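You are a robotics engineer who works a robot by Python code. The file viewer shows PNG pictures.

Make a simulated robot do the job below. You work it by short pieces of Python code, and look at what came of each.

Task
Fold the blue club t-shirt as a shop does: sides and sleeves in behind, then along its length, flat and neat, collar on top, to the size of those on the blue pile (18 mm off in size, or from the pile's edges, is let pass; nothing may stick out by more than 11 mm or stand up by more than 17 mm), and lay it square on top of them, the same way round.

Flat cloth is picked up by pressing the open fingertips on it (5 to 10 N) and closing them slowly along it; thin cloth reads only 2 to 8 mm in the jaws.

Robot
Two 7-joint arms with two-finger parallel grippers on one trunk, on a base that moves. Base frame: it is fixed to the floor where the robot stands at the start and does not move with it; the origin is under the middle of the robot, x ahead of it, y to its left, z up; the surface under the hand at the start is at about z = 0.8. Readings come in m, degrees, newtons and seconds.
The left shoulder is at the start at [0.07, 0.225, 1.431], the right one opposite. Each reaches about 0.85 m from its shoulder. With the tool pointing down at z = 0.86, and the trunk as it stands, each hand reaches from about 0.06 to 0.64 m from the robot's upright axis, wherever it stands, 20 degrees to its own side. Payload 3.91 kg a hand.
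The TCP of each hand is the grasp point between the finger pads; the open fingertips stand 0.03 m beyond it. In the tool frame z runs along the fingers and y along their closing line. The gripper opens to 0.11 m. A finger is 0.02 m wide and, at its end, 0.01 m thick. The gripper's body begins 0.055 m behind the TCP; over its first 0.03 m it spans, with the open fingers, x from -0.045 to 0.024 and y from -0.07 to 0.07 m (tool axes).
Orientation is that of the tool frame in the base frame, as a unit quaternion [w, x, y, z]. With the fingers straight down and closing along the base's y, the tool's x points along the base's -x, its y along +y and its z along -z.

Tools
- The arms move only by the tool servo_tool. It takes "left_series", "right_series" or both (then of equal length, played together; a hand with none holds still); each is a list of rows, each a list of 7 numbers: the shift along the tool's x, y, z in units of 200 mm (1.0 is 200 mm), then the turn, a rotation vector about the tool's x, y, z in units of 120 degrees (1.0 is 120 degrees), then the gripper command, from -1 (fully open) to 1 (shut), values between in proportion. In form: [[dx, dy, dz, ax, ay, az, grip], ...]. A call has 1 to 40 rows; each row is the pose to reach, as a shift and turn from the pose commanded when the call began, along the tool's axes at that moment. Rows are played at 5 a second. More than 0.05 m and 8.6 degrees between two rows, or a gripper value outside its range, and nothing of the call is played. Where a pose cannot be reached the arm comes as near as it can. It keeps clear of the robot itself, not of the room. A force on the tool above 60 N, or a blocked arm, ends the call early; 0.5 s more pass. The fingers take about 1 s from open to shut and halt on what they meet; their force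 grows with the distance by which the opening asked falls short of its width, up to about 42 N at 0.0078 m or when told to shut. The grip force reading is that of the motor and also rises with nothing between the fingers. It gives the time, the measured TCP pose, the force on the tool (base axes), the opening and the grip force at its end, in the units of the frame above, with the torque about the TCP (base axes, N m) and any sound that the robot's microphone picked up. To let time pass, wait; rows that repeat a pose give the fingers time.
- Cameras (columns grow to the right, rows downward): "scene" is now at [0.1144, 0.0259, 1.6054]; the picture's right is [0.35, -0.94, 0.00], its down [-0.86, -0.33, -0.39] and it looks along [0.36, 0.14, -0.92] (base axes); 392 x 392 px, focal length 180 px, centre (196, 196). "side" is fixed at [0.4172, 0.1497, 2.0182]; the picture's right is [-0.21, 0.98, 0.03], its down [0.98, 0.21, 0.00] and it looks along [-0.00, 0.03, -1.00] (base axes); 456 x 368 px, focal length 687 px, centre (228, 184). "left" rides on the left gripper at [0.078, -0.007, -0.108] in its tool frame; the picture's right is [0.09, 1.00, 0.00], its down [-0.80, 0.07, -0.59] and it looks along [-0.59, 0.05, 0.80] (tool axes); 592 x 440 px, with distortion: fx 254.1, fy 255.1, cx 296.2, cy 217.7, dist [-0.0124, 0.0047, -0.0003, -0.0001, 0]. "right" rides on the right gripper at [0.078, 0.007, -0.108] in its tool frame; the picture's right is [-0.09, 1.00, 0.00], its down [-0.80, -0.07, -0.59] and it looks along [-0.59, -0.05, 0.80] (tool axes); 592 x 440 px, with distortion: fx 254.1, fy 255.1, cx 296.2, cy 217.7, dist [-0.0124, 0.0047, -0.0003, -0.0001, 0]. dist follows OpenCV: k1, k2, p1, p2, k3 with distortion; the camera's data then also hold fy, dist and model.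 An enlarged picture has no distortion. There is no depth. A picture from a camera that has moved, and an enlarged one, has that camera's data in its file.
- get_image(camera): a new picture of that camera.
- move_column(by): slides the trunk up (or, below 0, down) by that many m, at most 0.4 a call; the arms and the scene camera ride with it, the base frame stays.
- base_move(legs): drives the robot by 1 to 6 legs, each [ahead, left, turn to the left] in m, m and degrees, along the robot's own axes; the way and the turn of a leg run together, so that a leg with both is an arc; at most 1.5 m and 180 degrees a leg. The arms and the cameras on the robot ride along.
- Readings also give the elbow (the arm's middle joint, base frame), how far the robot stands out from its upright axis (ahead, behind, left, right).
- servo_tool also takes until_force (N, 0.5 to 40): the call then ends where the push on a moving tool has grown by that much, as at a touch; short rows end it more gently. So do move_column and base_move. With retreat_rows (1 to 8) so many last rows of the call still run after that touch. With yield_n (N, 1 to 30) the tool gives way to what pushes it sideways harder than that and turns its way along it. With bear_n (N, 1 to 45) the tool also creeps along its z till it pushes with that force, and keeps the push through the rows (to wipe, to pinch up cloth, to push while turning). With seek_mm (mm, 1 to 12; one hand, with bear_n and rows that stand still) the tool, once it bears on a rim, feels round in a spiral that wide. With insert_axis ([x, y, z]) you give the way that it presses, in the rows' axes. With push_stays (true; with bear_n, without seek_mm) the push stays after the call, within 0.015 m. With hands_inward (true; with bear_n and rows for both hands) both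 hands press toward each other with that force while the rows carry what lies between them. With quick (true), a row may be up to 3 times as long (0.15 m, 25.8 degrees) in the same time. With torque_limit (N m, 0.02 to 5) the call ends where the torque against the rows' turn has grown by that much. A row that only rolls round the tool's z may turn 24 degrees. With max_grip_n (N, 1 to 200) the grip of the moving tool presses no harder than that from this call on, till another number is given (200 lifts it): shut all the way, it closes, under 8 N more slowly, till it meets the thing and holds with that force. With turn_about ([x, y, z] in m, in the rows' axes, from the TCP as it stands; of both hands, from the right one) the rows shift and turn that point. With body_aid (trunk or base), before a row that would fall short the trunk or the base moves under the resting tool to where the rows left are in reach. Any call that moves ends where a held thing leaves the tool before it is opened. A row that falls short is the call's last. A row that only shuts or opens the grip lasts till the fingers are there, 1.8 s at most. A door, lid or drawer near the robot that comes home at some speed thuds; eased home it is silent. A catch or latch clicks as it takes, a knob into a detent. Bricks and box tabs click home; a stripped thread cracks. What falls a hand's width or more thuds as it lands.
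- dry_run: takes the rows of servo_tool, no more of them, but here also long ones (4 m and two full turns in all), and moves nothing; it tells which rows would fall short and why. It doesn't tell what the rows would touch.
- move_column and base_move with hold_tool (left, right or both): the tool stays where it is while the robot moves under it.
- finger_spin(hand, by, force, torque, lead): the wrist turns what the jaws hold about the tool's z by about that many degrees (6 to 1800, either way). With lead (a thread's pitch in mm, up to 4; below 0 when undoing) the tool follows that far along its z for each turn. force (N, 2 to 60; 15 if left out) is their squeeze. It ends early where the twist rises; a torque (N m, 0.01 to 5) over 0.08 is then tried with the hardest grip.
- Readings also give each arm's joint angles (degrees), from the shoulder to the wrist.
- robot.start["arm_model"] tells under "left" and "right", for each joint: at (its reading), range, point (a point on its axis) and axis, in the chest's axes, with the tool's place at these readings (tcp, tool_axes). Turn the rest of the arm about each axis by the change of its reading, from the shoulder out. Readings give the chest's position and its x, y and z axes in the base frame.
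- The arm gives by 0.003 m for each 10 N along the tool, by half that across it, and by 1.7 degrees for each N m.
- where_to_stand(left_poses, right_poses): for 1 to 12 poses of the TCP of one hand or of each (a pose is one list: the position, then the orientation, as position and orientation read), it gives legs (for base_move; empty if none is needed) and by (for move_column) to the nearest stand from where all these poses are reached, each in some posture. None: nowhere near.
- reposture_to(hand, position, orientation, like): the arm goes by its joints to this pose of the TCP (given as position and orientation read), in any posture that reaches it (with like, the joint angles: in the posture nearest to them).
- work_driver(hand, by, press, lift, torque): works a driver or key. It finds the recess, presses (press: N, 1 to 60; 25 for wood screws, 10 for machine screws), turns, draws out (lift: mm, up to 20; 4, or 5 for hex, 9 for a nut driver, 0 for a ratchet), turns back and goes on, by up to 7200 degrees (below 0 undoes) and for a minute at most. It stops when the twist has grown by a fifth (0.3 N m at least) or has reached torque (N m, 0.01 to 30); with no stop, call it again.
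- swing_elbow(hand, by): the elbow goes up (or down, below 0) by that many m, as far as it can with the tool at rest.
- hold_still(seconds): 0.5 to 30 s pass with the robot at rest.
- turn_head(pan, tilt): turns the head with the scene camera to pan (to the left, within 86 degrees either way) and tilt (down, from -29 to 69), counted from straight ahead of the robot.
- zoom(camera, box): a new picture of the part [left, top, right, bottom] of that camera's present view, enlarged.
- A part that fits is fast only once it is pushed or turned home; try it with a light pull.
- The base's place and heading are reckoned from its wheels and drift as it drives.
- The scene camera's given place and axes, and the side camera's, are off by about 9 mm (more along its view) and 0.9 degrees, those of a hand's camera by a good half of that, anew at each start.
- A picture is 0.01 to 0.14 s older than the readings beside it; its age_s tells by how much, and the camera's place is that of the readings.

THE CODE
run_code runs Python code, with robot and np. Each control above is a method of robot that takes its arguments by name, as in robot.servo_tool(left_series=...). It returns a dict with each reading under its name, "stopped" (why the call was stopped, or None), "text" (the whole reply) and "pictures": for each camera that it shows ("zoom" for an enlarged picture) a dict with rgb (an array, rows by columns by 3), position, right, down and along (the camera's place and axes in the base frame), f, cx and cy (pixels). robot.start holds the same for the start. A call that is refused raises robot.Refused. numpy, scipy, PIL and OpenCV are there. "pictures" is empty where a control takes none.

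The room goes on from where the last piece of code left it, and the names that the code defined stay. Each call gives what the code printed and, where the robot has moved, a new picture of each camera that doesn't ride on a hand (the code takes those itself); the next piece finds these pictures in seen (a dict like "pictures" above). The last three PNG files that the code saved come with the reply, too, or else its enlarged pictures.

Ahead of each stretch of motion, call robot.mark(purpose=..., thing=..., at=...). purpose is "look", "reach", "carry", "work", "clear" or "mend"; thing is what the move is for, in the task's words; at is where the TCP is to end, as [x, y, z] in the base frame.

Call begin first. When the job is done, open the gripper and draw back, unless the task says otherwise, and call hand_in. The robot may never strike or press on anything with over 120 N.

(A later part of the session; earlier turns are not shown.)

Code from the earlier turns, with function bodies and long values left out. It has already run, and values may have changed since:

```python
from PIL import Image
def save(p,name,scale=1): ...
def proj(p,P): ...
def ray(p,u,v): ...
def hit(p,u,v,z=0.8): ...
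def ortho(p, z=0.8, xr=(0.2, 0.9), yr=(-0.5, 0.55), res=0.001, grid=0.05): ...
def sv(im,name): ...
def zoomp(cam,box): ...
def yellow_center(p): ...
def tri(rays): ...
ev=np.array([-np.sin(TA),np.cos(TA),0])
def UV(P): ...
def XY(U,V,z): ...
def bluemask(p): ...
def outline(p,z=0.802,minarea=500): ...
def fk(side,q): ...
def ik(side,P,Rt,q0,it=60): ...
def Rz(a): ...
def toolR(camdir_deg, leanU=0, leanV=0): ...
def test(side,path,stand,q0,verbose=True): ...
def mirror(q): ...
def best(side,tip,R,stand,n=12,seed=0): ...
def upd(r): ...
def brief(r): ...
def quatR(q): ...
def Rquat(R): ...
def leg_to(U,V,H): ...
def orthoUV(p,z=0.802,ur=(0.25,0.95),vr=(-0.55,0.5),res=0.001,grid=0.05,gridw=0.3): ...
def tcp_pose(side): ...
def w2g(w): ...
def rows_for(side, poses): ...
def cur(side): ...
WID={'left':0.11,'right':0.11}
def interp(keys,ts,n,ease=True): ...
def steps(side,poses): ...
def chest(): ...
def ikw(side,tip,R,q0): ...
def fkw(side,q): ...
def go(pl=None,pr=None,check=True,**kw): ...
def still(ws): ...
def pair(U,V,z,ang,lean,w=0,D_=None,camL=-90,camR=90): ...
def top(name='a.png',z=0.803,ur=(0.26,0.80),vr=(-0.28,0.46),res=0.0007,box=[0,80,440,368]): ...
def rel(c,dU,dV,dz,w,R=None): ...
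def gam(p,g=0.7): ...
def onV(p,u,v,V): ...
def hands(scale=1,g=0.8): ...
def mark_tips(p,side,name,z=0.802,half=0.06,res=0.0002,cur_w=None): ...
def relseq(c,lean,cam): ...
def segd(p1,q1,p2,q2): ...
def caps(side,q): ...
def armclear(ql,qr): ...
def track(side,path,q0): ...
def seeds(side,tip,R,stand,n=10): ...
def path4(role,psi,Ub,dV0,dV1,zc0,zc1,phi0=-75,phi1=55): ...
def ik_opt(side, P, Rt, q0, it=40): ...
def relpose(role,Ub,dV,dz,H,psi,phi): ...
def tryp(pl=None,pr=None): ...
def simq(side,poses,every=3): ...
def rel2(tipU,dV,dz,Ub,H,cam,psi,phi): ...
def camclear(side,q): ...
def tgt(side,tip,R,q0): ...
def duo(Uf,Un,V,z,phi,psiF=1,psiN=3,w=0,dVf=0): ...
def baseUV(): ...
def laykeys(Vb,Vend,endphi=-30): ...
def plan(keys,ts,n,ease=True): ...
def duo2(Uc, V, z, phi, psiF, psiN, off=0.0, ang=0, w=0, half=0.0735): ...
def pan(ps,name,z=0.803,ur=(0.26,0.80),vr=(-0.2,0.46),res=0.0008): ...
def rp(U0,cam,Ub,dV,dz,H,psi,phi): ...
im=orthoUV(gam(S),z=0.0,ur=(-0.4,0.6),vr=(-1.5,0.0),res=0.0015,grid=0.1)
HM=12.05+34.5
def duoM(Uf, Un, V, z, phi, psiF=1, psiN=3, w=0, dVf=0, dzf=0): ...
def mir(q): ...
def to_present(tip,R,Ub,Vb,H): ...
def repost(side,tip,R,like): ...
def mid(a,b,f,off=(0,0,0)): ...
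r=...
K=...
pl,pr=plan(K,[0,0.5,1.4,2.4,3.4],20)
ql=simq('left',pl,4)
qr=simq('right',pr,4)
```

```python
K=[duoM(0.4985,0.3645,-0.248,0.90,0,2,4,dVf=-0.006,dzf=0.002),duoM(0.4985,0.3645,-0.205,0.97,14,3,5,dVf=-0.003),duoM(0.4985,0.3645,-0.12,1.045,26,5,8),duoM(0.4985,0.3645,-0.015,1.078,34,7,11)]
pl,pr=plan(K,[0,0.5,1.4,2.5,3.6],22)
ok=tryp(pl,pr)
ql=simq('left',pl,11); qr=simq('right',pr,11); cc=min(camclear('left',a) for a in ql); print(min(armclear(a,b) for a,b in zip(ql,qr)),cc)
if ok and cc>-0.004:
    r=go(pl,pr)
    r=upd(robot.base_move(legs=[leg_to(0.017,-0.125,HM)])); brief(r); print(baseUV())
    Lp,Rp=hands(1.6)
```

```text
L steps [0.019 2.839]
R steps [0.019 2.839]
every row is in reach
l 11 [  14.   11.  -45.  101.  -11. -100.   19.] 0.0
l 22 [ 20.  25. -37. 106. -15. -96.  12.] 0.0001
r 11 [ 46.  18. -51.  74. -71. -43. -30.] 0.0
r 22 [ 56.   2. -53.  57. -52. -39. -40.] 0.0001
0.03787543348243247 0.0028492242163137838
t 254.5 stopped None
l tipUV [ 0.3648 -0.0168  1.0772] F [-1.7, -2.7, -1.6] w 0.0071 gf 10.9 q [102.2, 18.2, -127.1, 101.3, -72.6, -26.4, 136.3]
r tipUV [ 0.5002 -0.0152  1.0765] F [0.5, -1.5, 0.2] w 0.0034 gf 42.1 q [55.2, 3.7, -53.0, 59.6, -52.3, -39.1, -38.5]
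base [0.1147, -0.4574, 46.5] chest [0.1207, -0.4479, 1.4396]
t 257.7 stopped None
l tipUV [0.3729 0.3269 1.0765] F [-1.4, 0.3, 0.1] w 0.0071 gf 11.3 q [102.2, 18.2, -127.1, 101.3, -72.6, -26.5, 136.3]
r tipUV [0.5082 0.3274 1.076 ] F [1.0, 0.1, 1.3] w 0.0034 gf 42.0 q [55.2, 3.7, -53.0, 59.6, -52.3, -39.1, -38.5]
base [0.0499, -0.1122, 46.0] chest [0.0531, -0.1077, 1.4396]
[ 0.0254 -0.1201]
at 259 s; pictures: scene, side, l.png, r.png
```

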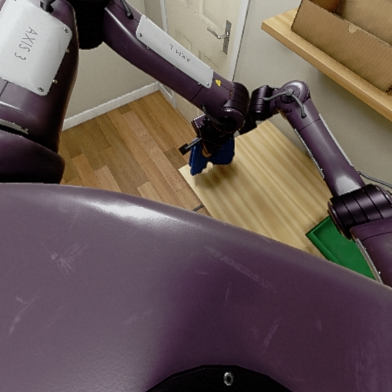

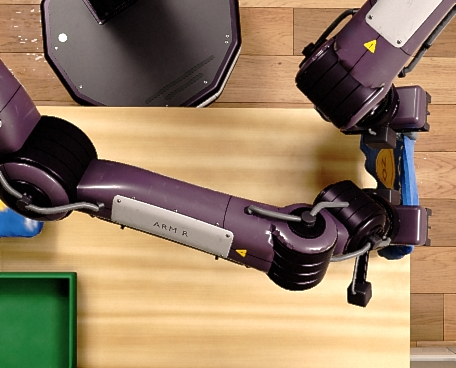

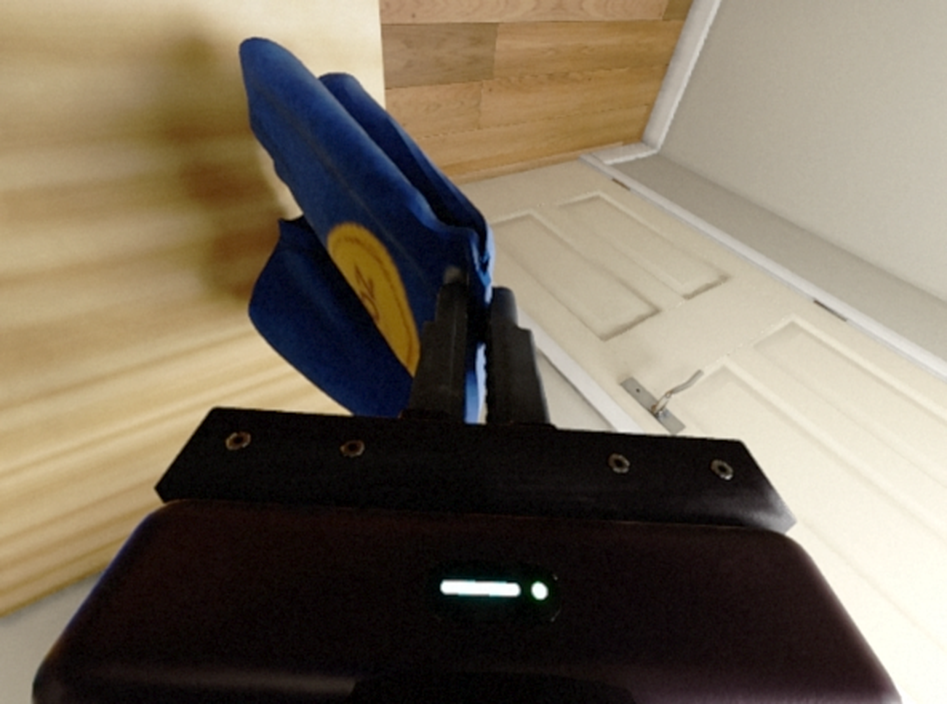

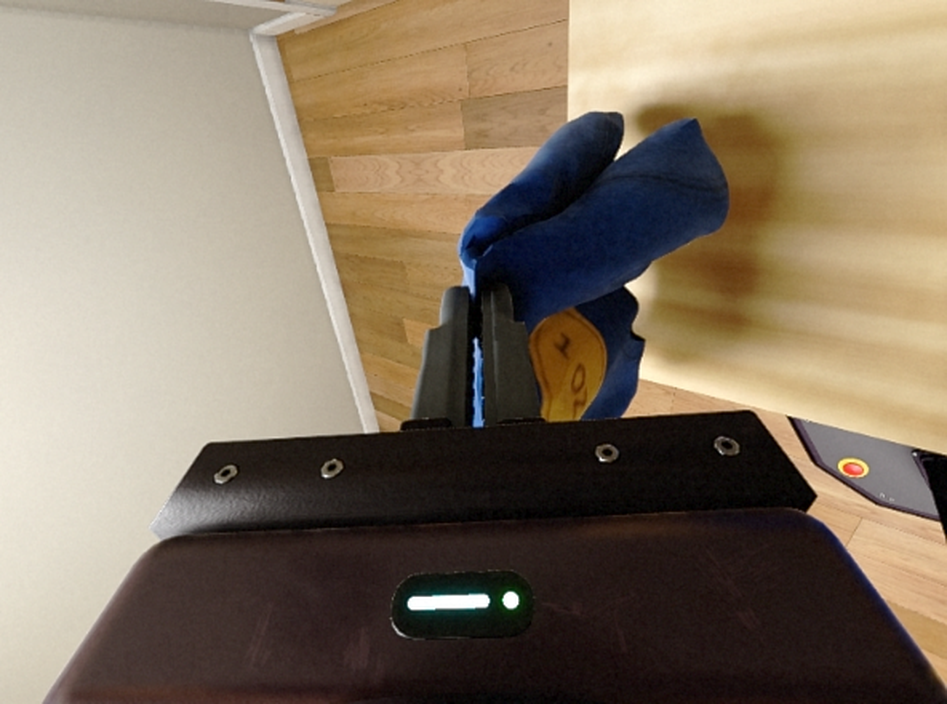

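```python
zl=zoomp('left',[120,10,340,270]); zr=zoomp('right',[260,50,480,280])
save(gam(zl,0.45),'l.png',1.9); save(gam(zr,0.45),'r.png',1.9)
zs=zoomp('scene',[175,120,255,190]); save(gam(zs,0.6),'s.png',2)
print(UV(np.array(zl['position'])),UV(np.array(zr['position'])))
s=1.6
for nm,(a,b) in {'far collar tip':((280,220),(628,288)),'far sh':((250,312),(727,215))}.items():
    P,e=tri([ray(Lp,a[0]/s,a[1]/s),ray(Rp,b[0]/s,b[1]/s)]); print(nm,UV(P),np.round(e,4))
for z in (0.84,0.87): print(z,UV(hit(Rp,695/s,120/s,z)),UV(hit(Rp,727/s,215/s,z)),UV(hit(Rp,612/s,112/s,z)),UV(hit(Lp,250/s,38/s,z)),UV(hit(Lp,340/s,72/s,z)))
print('table end',UV(hit(Lp,381/s,20/s,0.8)),UV(hit(Rp,568/s,50/s,0.8)))
```

```text
[0.2703 0.253  1.1734] [0.5681 0.2377 1.1942]
far collar tip [0.4402 0.3044 0.8813] [0.0143 0.0143]
far sh [0.5009 0.2539 0.8914] [0.0063 0.0063]
0.84 [0.5535 0.2948 0.84  ] [0.4901 0.264  0.84  ] [0.5633 0.3536 0.84  ] [0.3386 0.3095 0.84  ] [0.3604 0.3634 0.84  ]
0.87 [0.5547 0.29   0.87  ] [0.4967 0.2618 0.87  ] [0.5637 0.3438 0.87  ] [0.3324 0.3044 0.87  ] [0.3523 0.3535 0.87  ]
table end [0.3391 0.415  0.8   ] [0.6118 0.4071 0.8   ]
at 260 s; pictures: l.png, r.png, s.png
```

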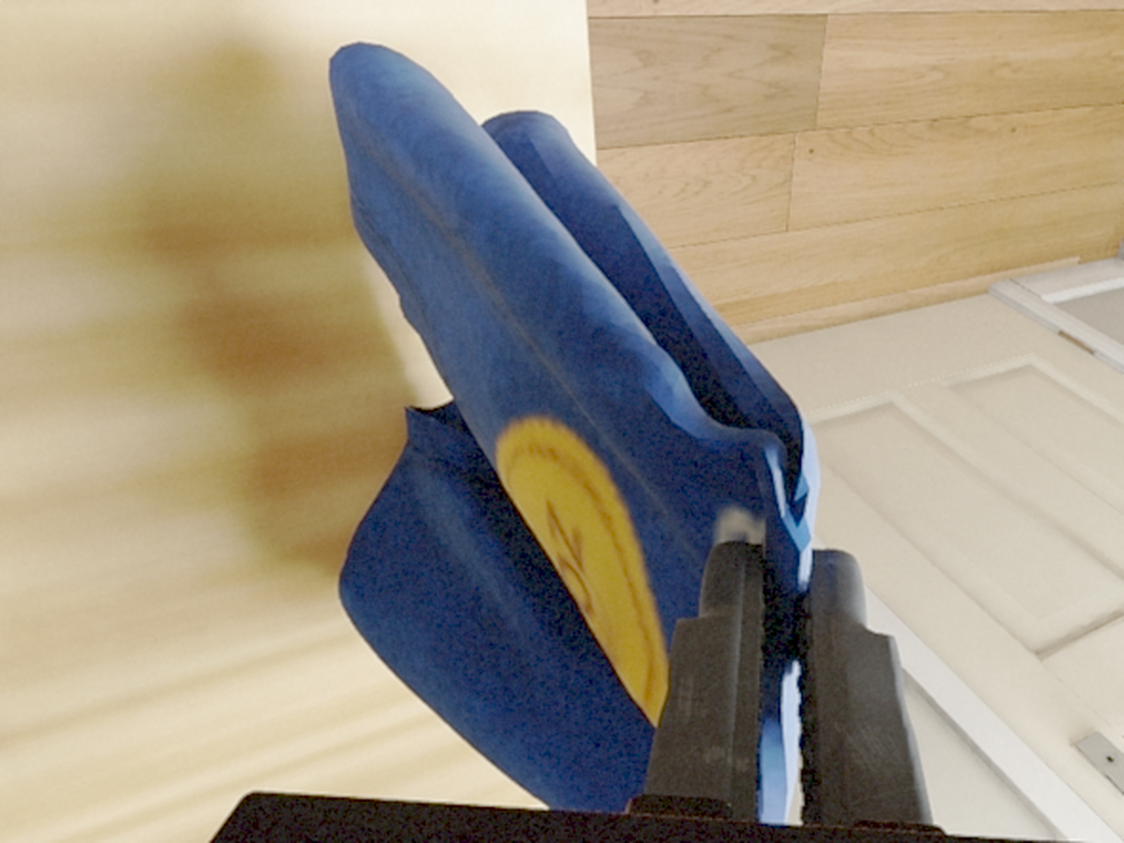

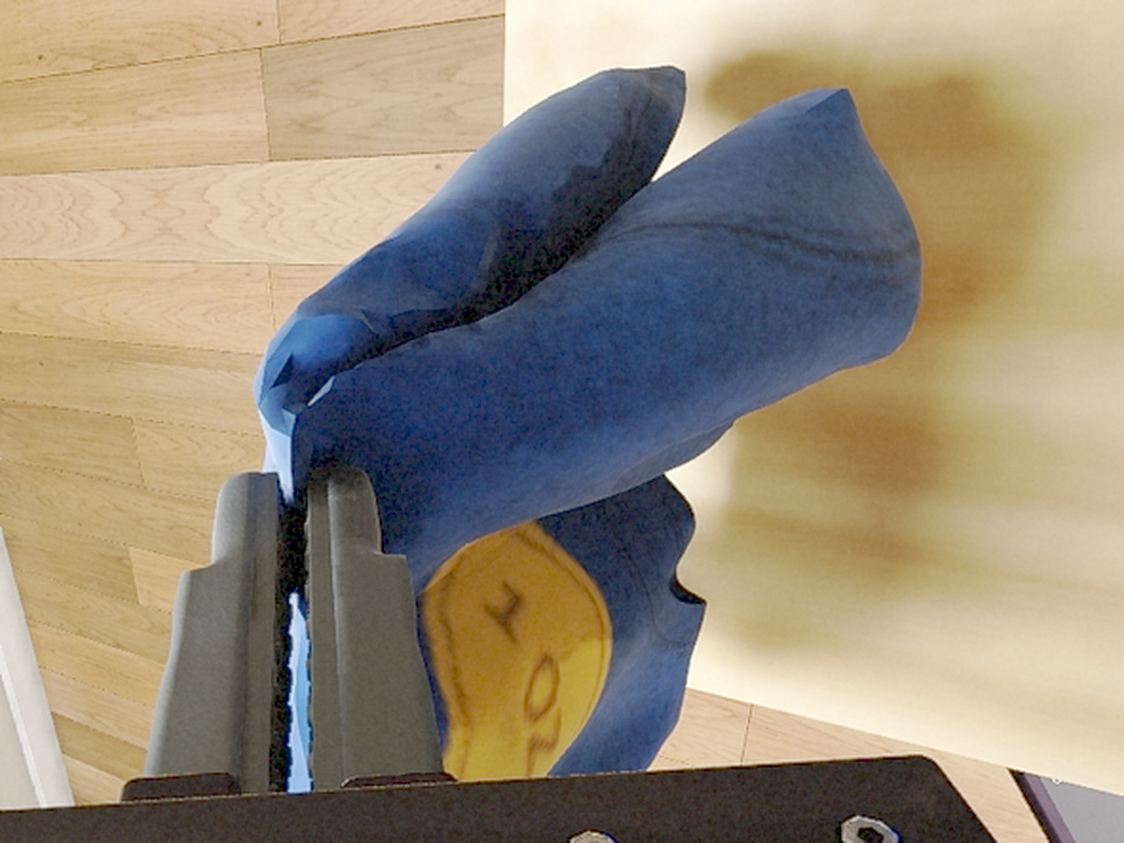

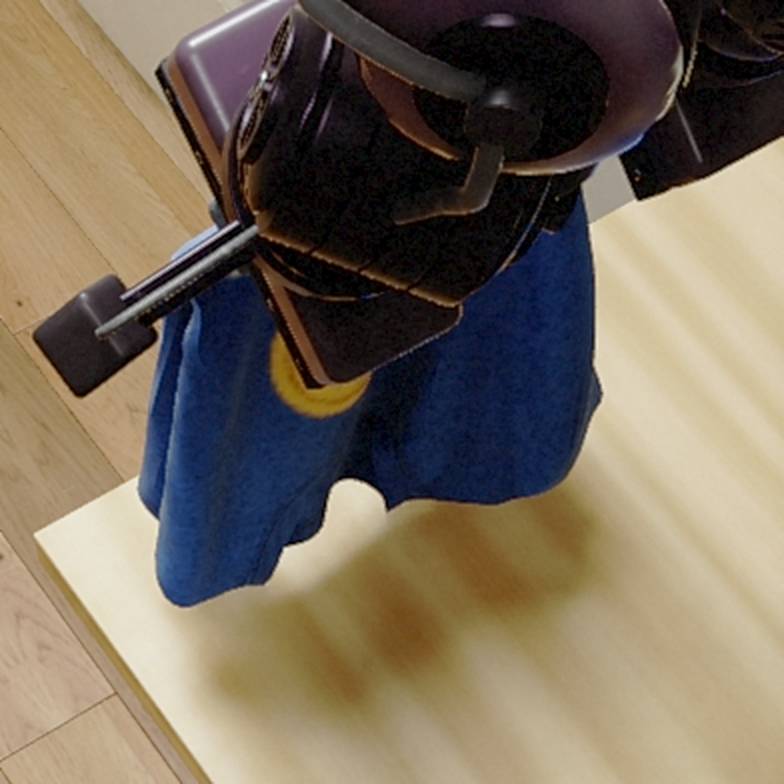

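```python
r=upd(robot.base_move(legs=[leg_to(0.02,0.04,HM)])); brief(r); Ub,Vb=baseUV(); print(Ub,Vb)
Uf,Un=0.505,0.370
K=[duoM(Uf,Un,Vb+0.452,1.03,34,7,11),duoM(Uf,Un,Vb+0.435,0.995,34,7,11),duoM(Uf,Un,Vb+0.37,0.978,33,6,10),duoM(Uf,Un,Vb+0.31,0.935,31,5,8),duoM(Uf,Un,Vb+0.26,0.885,28,3,6),duoM(Uf,Un,Vb+0.235,0.86,26,2,5)]
pl,pr=plan(K,[0,0.8,1.5,2.7,3.9,5.0,5.6],26)
ok=tryp(pl,pr)
if ok:
    r=go(pl,pr)
    Lp,Rp=hands(1.6)
```

```text
t 261.8 stopped None
l tipUV [0.3645 0.4921 1.0763] F [-1.0, -2.6, -0.2] w 0.0071 gf 11.5 q [102.2, 18.2, -127.1, 101.3, -72.6, -26.5, 136.3]
r tipUV [0.4999 0.4933 1.0757] F [1.6, -1.8, -1.1] w 0.0034 gf 42.4 q [55.1, 3.7, -53.0, 59.7, -52.3, -39.1, -38.4]
base [0.0111, 0.0493, 46.2] chest [0.0134, 0.0507, 1.4396]
0.021147544954707574 0.04589641971209325
L steps [0.015 0.867]
R steps [0.015 0.867]
every row is in reach
t 269.3 stopped None
l tipUV [0.3704 0.2805 0.8597] F [-2.0, -2.9, 0.7] w 0.0071 gf 11.4 q [61.4, -11.7, -120.7, 58.4, -70.1, -35.2, 134.7]
r tipUV [0.5052 0.2795 0.8595] F [0.2, -0.5, -0.1] w 0.0034 gf 41.8 q [34.7, 27.0, -61.6, 67.7, -39.9, -24.2, -50.2]
base [0.0112, 0.0492, 46.1] chest [0.0148, 0.0462, 1.4397]
at 269 s; pictures: scene, side, l.png, r.png
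```

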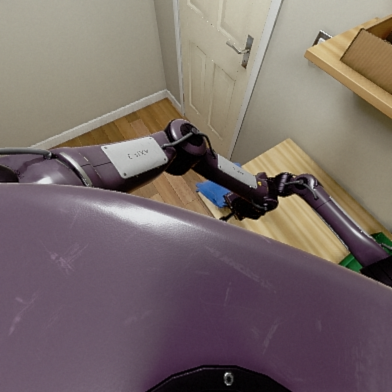

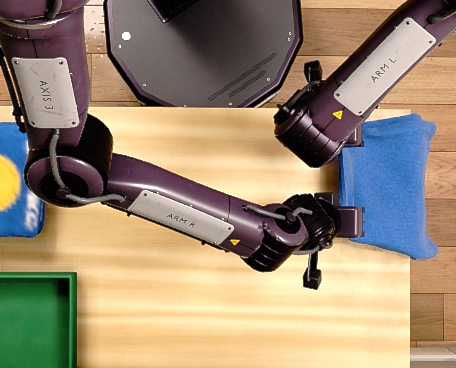

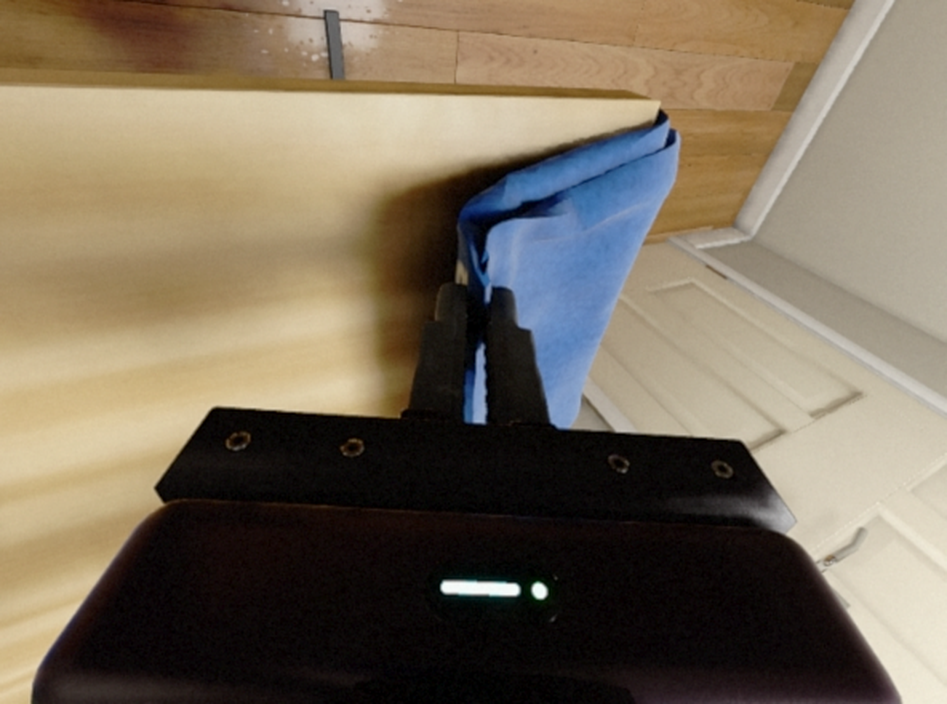

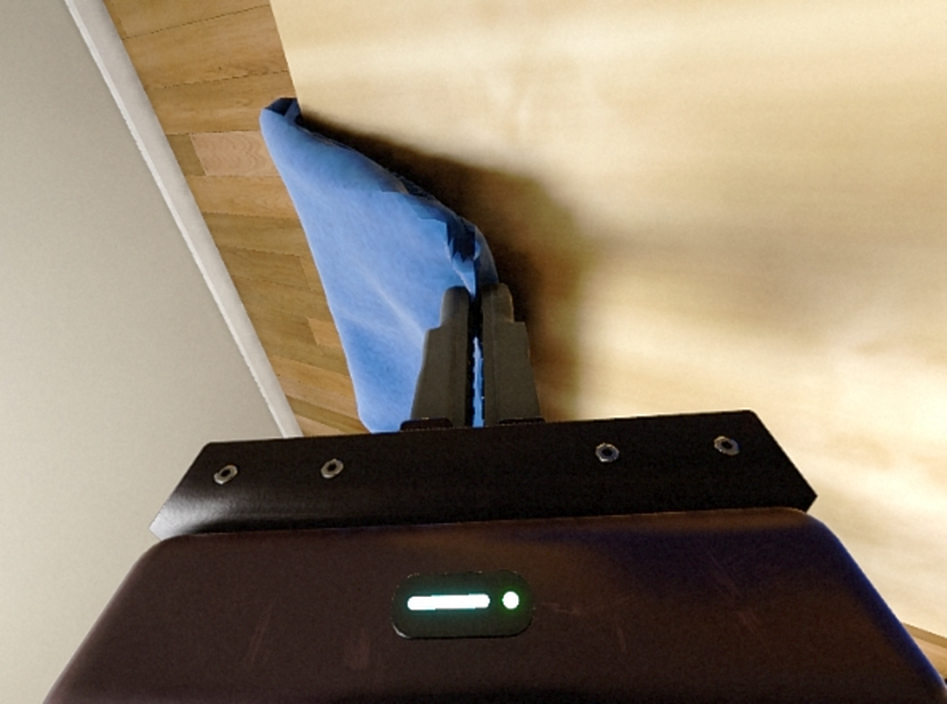

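```python
Uf,Un=0.523,0.388
K=[duoM(Uf,Un,Vb+0.228,0.85,26,2,5)]
pl,pr=plan(K,[0,1],3); r=go(pl,pr)
r=upd(robot.base_move(legs=[leg_to(0.024,-0.135,HM)])); brief(r); Ub,Vb=baseUV(); print(Ub,Vb)
Uf,Un=UV(cur('right')[0])[0],UV(cur('left')[0])[0]
K=[duoM(Uf,Un,Vb+0.212,0.824,26,2,5)]
pl,pr=plan(K,[0,1],4)
if tryp(pl,pr): r=go(pl,pr)
Lp,Rp=hands(1.6)
T5=top('a.png',z=0.81,ur=(0.28,0.70),vr=(-0.1,0.44),res=0.0006,box=[150,80,440,330])
```

```text
t 270.8 stopped None
l tipUV [0.3878 0.2735 0.8505] F [-2.4, -1.0, 1.1] w 0.0071 gf 11.7 q [58.0, -14.3, -117.8, 49.7, -68.2, -36.2, 127.6]
r tipUV [0.5226 0.2743 0.8507] F [0.1, -0.6, 0.2] w 0.0034 gf 42.0 q [35.9, 26.3, -61.7, 62.8, -39.8, -20.8, -52.9]
base [0.0111, 0.0492, 46.1] chest [0.0147, 0.0459, 1.4399]
t 273.2 stopped None
l tipUV [0.3929 0.0954 0.8507] F [-2.1, -0.8, -1.7] w 0.0071 gf 11.1 q [58.1, -14.3, -117.8, 49.7, -68.2, -36.2, 127.7]
r tipUV [0.528  0.0969 0.8506] F [1.0, -0.7, -0.3] w 0.0034 gf 42.0 q [36.0, 26.2, -61.7, 62.6, -39.9, -20.7, -52.9]
base [0.0493, -0.1351, 46.6] chest [0.059, -0.1299, 1.4399]
0.02000953412436048 -0.14241530305457364
L steps [0.01  0.095]
R steps [0.01  0.193]
every row is in reach
t 276.2 stopped None
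l tipUV [0.393  0.0697 0.8238] F [-1.1, -0.8, -0.4] w 0.0071 gf 11.2 q [35.8, -6.1, -83.4, 50.2, -42.3, -71.5, 80.6]
r tipUV [0.5279 0.07   0.8234] F [-0.4, -0.3, 0.5] w 0.0034 gf 42.2 q [33.3, 27.9, -62.6, 61.1, -36.4, -17.8, -55.3]
base [0.0492, -0.135, 46.6] chest [0.0584, -0.1288, 1.4402]
at 277 s; pictures: scene, side, l.png, r.png, a.png
```

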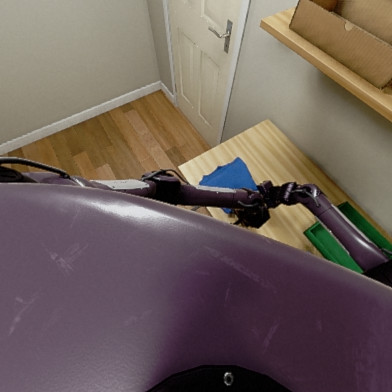

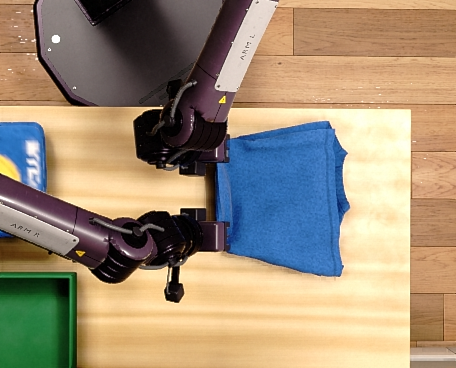

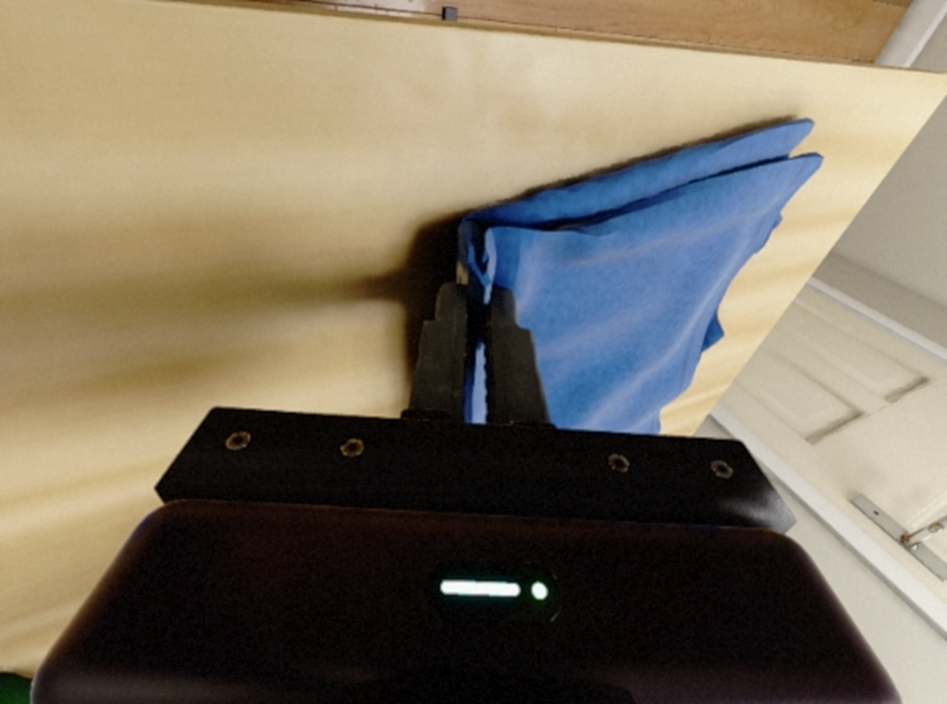

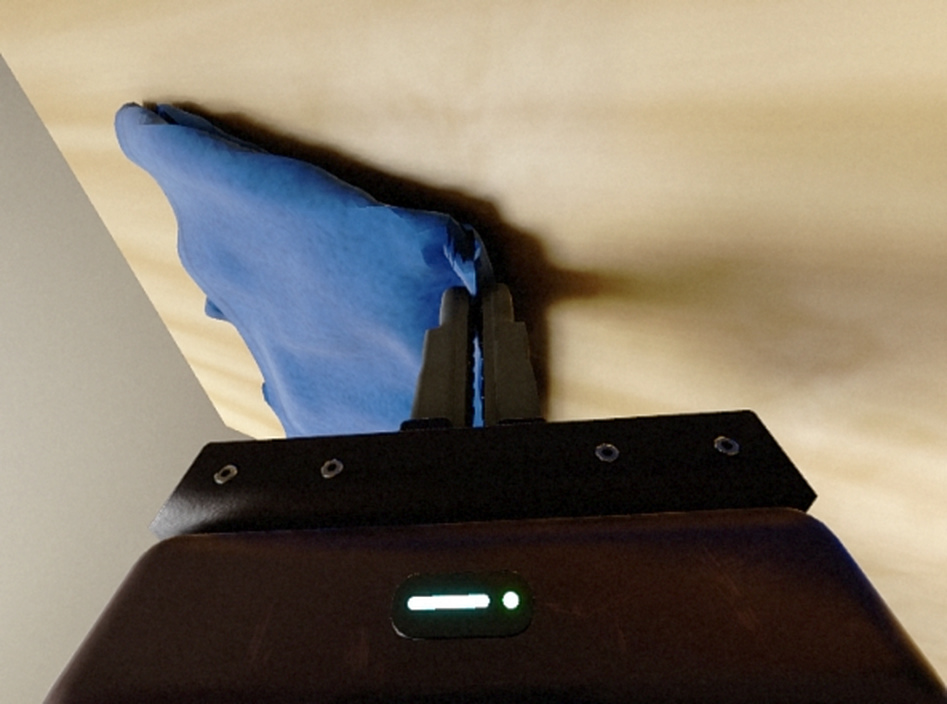

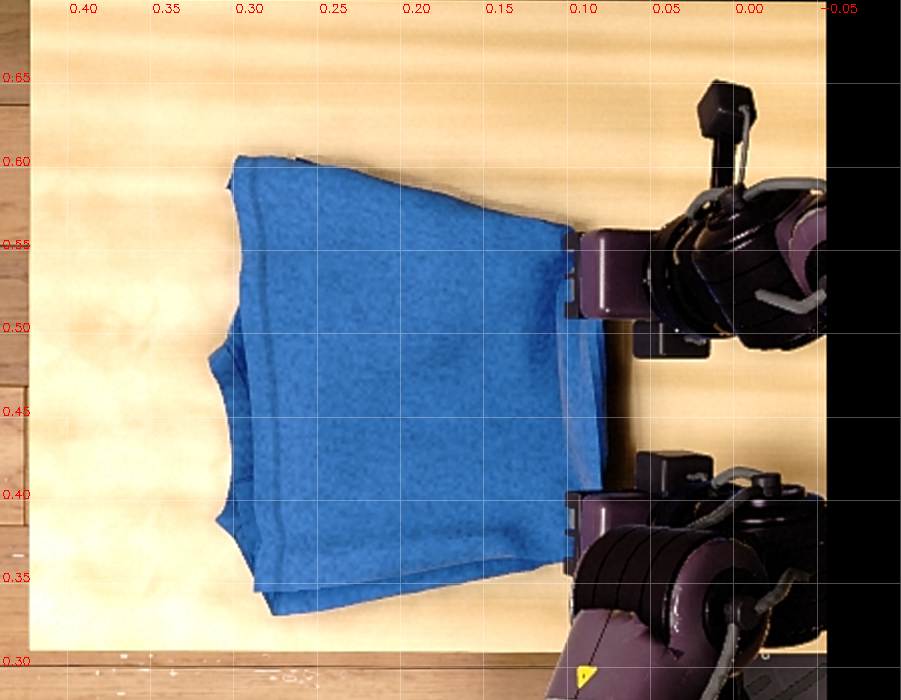

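```python
a=duoM(Uf,Un,Vb+0.212,0.824,26,2,5,w=0.018)
K2=[a,duoM(Uf,Un,Vb+0.194,0.83,24,2,5,w=0.02),duoM(Uf,Un,Vb+0.182,0.85,20,2,5,w=0.022),duoM(0.55,0.385,Vb+0.18,0.90,10,3,4,w=0.028),duoM(0.575,0.378,Vb+0.165,0.95,0,3,3,w=0.032)]
pl=[a[0]]*2+interp([k[0] for k in K2],[0,1,1.8,3,4],12); pr=[a[1]]*2+interp([k[1] for k in K2],[0,1,1.8,3,4],12)
ok=tryp(pl,pr)
ql=simq('left',pl,7); qr=simq('right',pr,7)
for dz,phi,dV in [(0.48,0,0.16),(0.52,0,0.16),(0.50,0,0.10),(0.50,20,0.12)]:
    a_=ik_opt('left',*rp(0.375,180,0.02,-dV,dz,34.5,2,phi),ql[-1]); b_=ik_opt('right',*rp(0.585,0,0.02,-dV,dz,34.5,2,phi),qr[-1])
    print(dz,phi,dV,'Lnear',np.round(a_[0]),round(a_[1],3),round(a_[3]),'Rfar',np.round(b_[0]),round(b_[1],3),round(b_[3]),'clr',round(armclear(a_[0],b_[0]),3))
```

```text
L steps [0.019 3.704]
R steps [0.021 3.686]
every row is in reach
l 7 [ 34.  -5. -77.  56. -47. -73.  82.] 0.0
l 14 [ 11. -14. -25.  78. -82. -97.  75.] 0.0
r 7 [ 34.  32. -62.  68. -43. -24. -50.] 0.0
r 14 [ 52.  24. -59.  61. -80. -39. -32.] 0.0
0.48 0 0.16 Lnear [  7.  -4. -49.  90.  22. -97.  -7.] 0.0 4 Rfar [  81.   25. -114.   66.  -61.    1.  -11.] 0.0 23 clr 0.11
0.52 0 0.16 Lnear [  5.  -5. -43.  85.  -3. -90.  12.] 0.0 3 Rfar [  74.   22. -111.   59.  -60.   -1.  -16.] 0.0 24 clr 0.11
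0.5 0 0.1 Lnear [  7.  -7. -52.  85.   4. -93.  14.] 0.0 1 Rfar [  77.   35. -111.   74.  -60.   -4.  -15.] 0.0 24 clr 0.11
0.5 20 0.12 Lnear [  21.   -5.  -72.   78.    4. -100.   31.] 0.0 3 Rfar [ 63.  50. -94.  83. -44.  -7. -28.] 0.0 40 clr 0.11
at 277 s; pictures: scene, side
```

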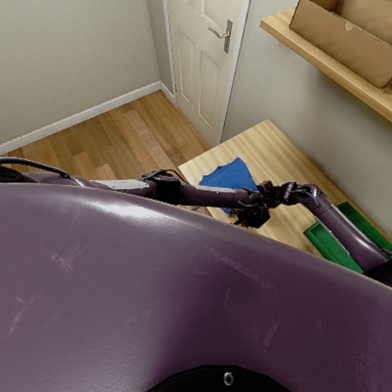

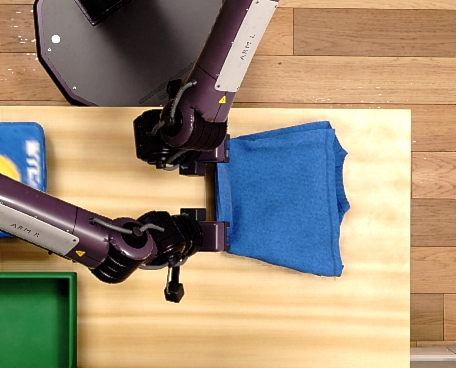

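```python
robot.mark(purpose='mend',thing='blue club t-shirt: reach for the hem to open out the length fold',at=[float(x) for x in XY(0.375,0.27,0.835)])
r=go(pl,pr)
r=upd(robot.base_move(legs=[leg_to(0.02,0.10,HM)])); brief(r); Ub,Vb=baseUV(); print(Ub,Vb)
r=upd(robot.move_column(by=-0.10)); brief(r)
Lp,Rp=hands(1.6)
im=np.hstack([mark_tips(Lp,'left','a',z=0.812),mark_tips(Rp,'right','b',z=0.812)]); sv(im,'o.png')
```

```text
t 281.8 stopped None
l tipUV [0.3778 0.0223 0.9504] F [0.4, -1.5, -1.1] w 0.0309 gf 0.0 q [5.4, -7.2, -35.4, 88.6, -36.0, -95.1, 37.0]
r tipUV [0.5744 0.0225 0.9511] F [-0.7, -0.1, 0.4] w 0.0313 gf 0.1 q [51.0, 25.7, -58.6, 63.6, -80.6, -38.6, -30.5]
base [0.0492, -0.135, 46.6] chest [0.058, -0.1285, 1.4398]
t 285.2 stopped None
l tipUV [0.3777 0.2635 0.95  ] F [1.0, -1.3, 0.4] w 0.0309 gf 0.1 q [5.0, -4.9, -40.6, 90.5, -14.3, -94.7, 20.5]
r tipUV [0.5741 0.2637 0.951 ] F [0.6, -1.5, 0.4] w 0.0313 gf 0.1 q [51.0, 25.6, -58.6, 63.6, -80.6, -38.7, -30.5]
base [0.0037, 0.1038, 46.6] chest [0.0068, 0.1086, 1.44]
0.025288301846581988 0.10074041785557651
t 287.0 stopped None
l tipUV [0.3774 0.262  0.8506] F [-0.8, -1.3, -0.7] w 0.0309 gf 0.0 q [5.0, -5.0, -40.5, 90.5, -14.6, -94.7, 20.8]
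r tipUV [0.5736 0.2623 0.852 ] F [0.1, -0.4, 0.7] w 0.0313 gf 0.0 q [51.2, 25.6, -58.8, 63.6, -80.7, -38.5, -30.3]
base [0.0037, 0.1036, 46.6] chest [0.0066, 0.1065, 1.34]
Traceback (most recent call last):
  File "code115", line 6, in <module>
    im=np.hstack([mark_tips(Lp,'left','a',z=0.812),mark_tips(Rp,'right','b',z=0.812)]); sv(im,'o.png')
ValueError: all the input array dimensions except for the concatenation axis must match exactly, but along dimension 0, the array at index 0 has size 600 and the array at index 1 has size 601
at 287 s; pictures: scene, side, l.png, r.png
```

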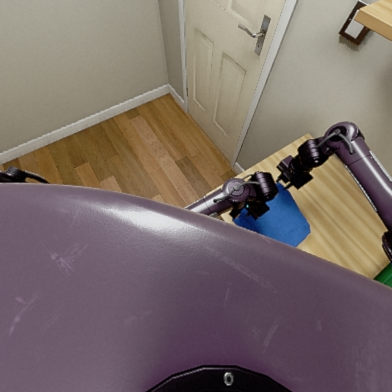

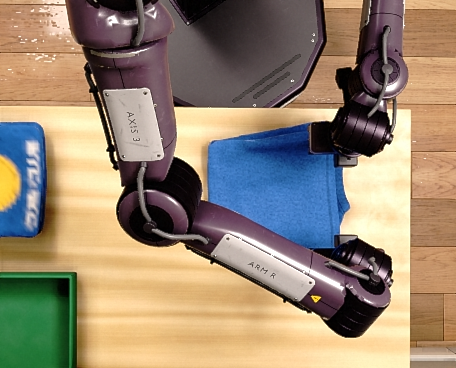

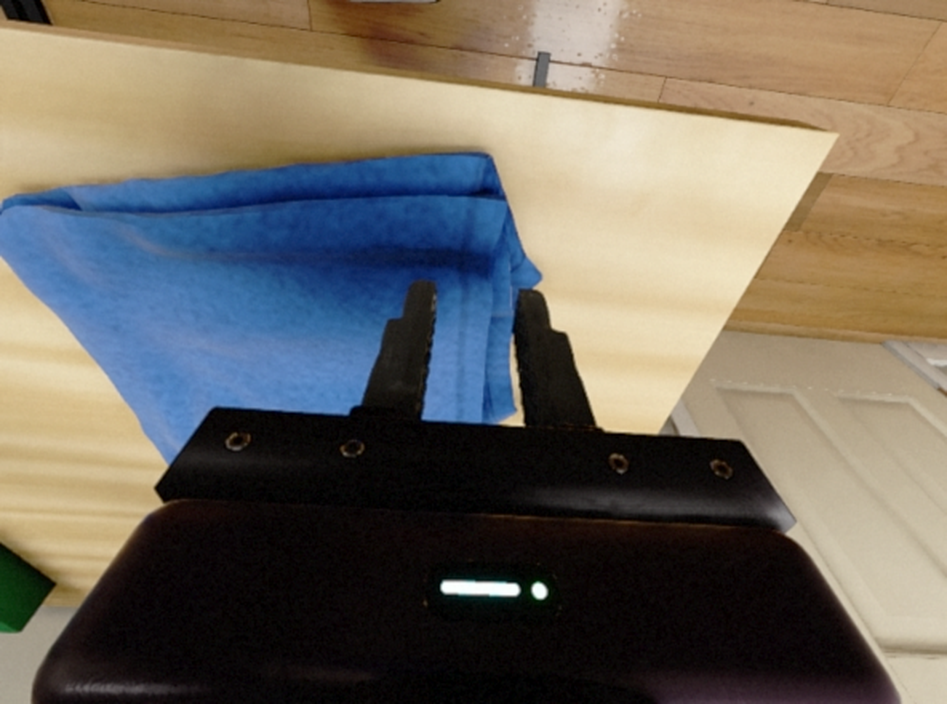

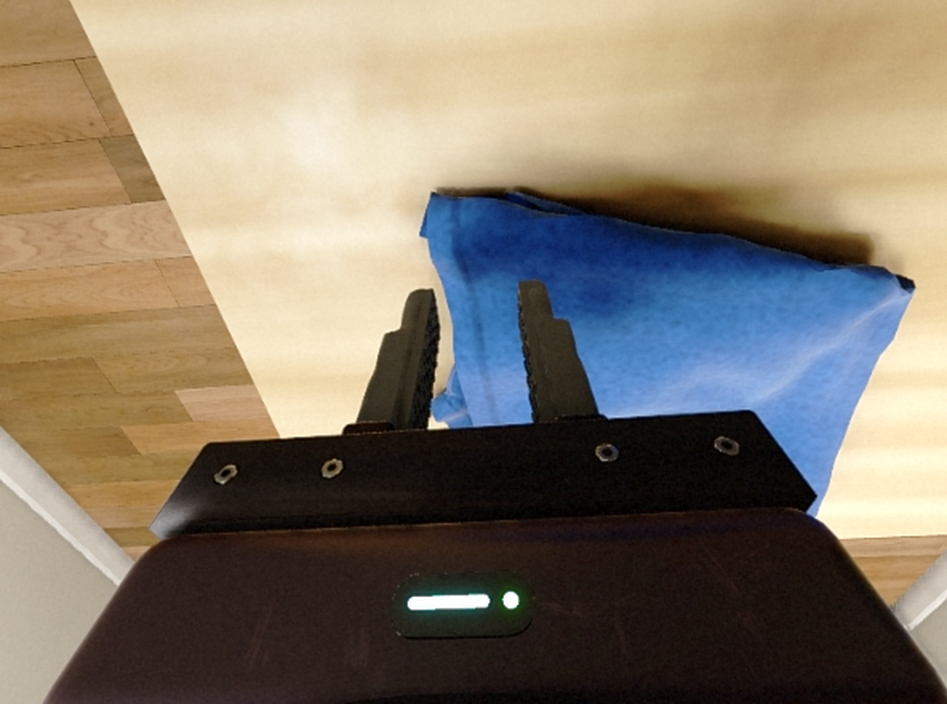

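```python
def tips2(zl,zr,z=0.812,name='o.png',half=0.06,res=0.0002):
    a=mark_tips(zl,'left','a',z=z,half=half,res=res); b=mark_tips(zr,'right','b',z=z,half=half,res=res); n=min(a.shape[0],b.shape[0]); sv(np.hstack([a[:n],b[:n]]),name)
zl=zoomp('left',[230,80,390,220]); zr=zoomp('right',[210,90,370,230])
save(gam(zl,0.8),'l.png',1.6); save(gam(zr,0.8),'r.png',1.6)
tips2(zl,zr)
```

```text
at 287 s; pictures: l.png, r.png, o.png
```

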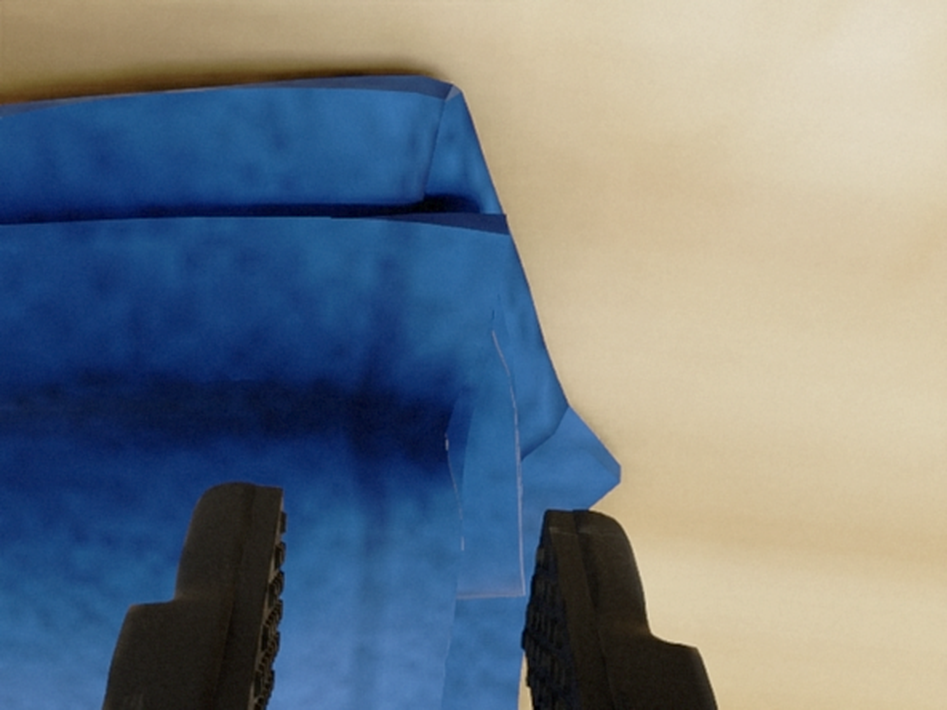

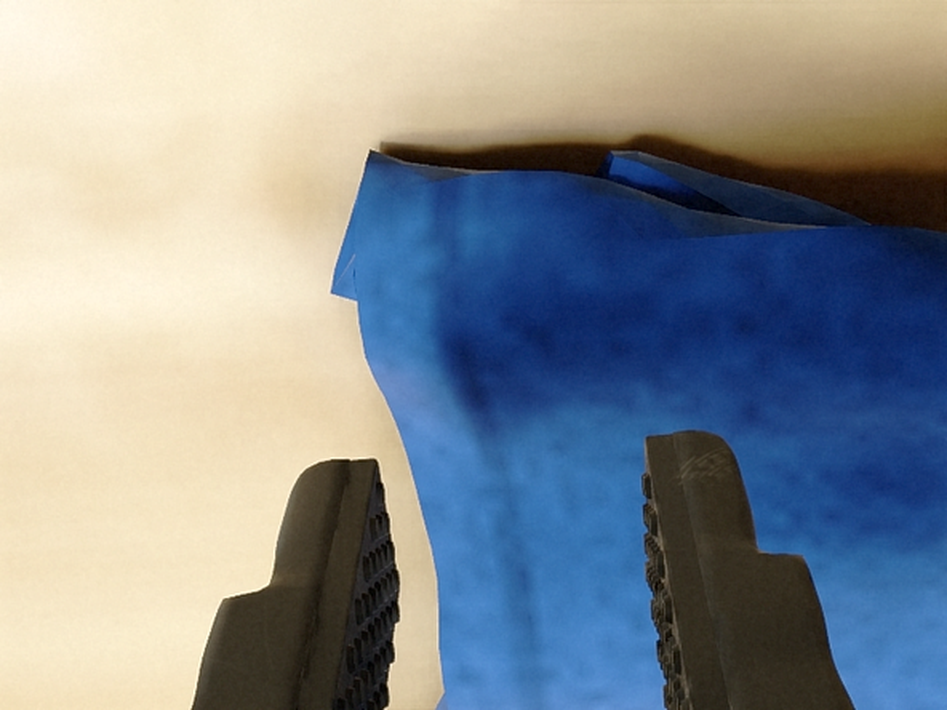

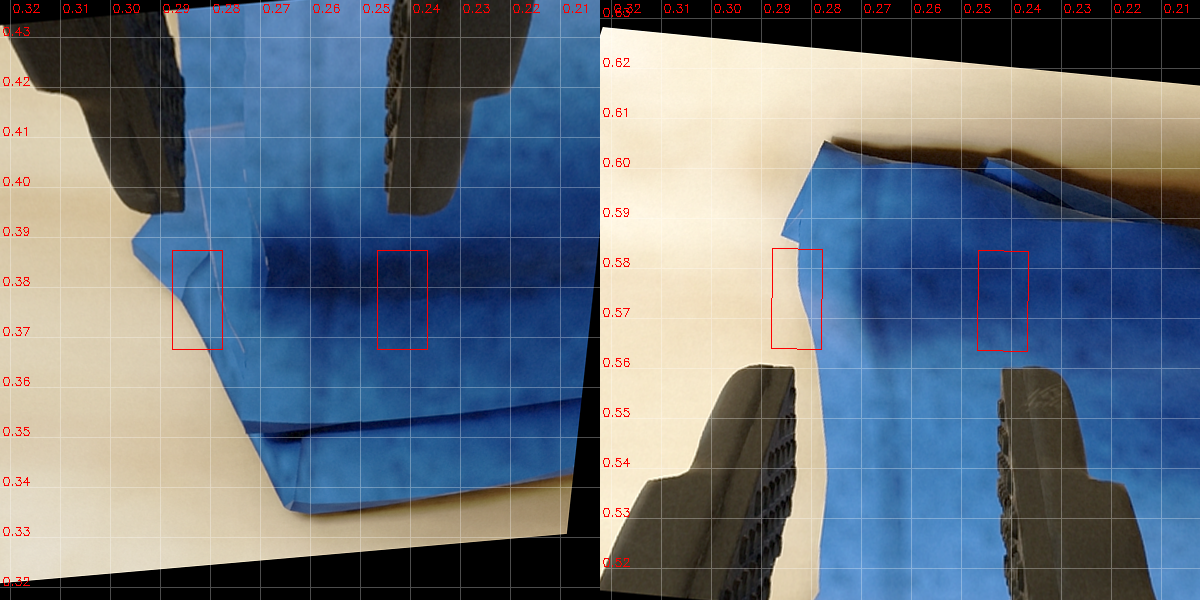

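```python
def pinchV(w0,shift,sign,nst=3,ncl=7,bear=5,sides=('left','right')):
    ws=[w0]*nst+list(np.linspace(w0,0,ncl+1)[1:])+[0,0]
    sh=[0]*nst+list(np.linspace(0,shift,ncl+1)[1:])+[shift]*2
    a={}
    for side in sides:
        R=tcp_pose(side)[1]; sy=np.sign(R[:,1]@ev)*sign
        a[side+'_series']=[[0,float(sy*d/0.2),0,0,0,0,w2g(w)] for w,d in zip(ws,sh)]
    r=upd(robot.servo_tool(**a,bear_n=bear))
    for side in sides: WID[side]=0.0
    brief(r); return r
K=[duoM(0.589,0.367,0.266,0.809,0,2,2,w=0.032,dVf=0.012,dzf=-0.003)]
pl,pr=plan(K,[0,1],5)
if tryp(pl,pr):
    r=go(pl,pr)
    r=pinchV(0.032,0.008,-1)
    zl=zoomp('left',[230,80,390,220]); zr=zoomp('right',[210,90,370,230])
    save(gam(zl,0.7),'l.png',1.6); save(gam(zr,0.7),'r.png',1.6)
```

```text
L steps [0.009 0.174]
R steps [0.011 0.302]
every row is in reach
t 288.4 stopped None
l tipUV [0.3676 0.2661 0.8091] F [2.1, -3.8, 2.9] w 0.0309 gf 0.0 q [4.6, -3.1, -41.1, 85.6, -14.2, -88.8, 20.9]
r tipUV [0.5892 0.2778 0.8064] F [-0.4, -3.2, 4.8] w 0.0313 gf 1.0 q [52.9, 18.6, -62.2, 46.3, -70.9, -35.3, -42.8]
base [0.0037, 0.1036, 46.6] chest [0.006, 0.1061, 1.3401]
t 291.0 stopped None
l tipUV [0.3673 0.2599 0.8076] F [0.9, 1.0, 5.9] w 0.0048 gf 9.0 q [4.7, -3.0, -42.4, 85.4, -13.6, -88.4, 21.6]
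r tipUV [0.5892 0.2721 0.8059] F [-0.3, 0.7, 4.7] w 0.0024 gf 41.5 q [52.0, 20.4, -62.0, 48.9, -70.7, -35.2, -42.5]
base [0.0037, 0.1037, 46.6] chest [0.0057, 0.1068, 1.34]
at 293 s; pictures: scene, side, l.png, r.png
```

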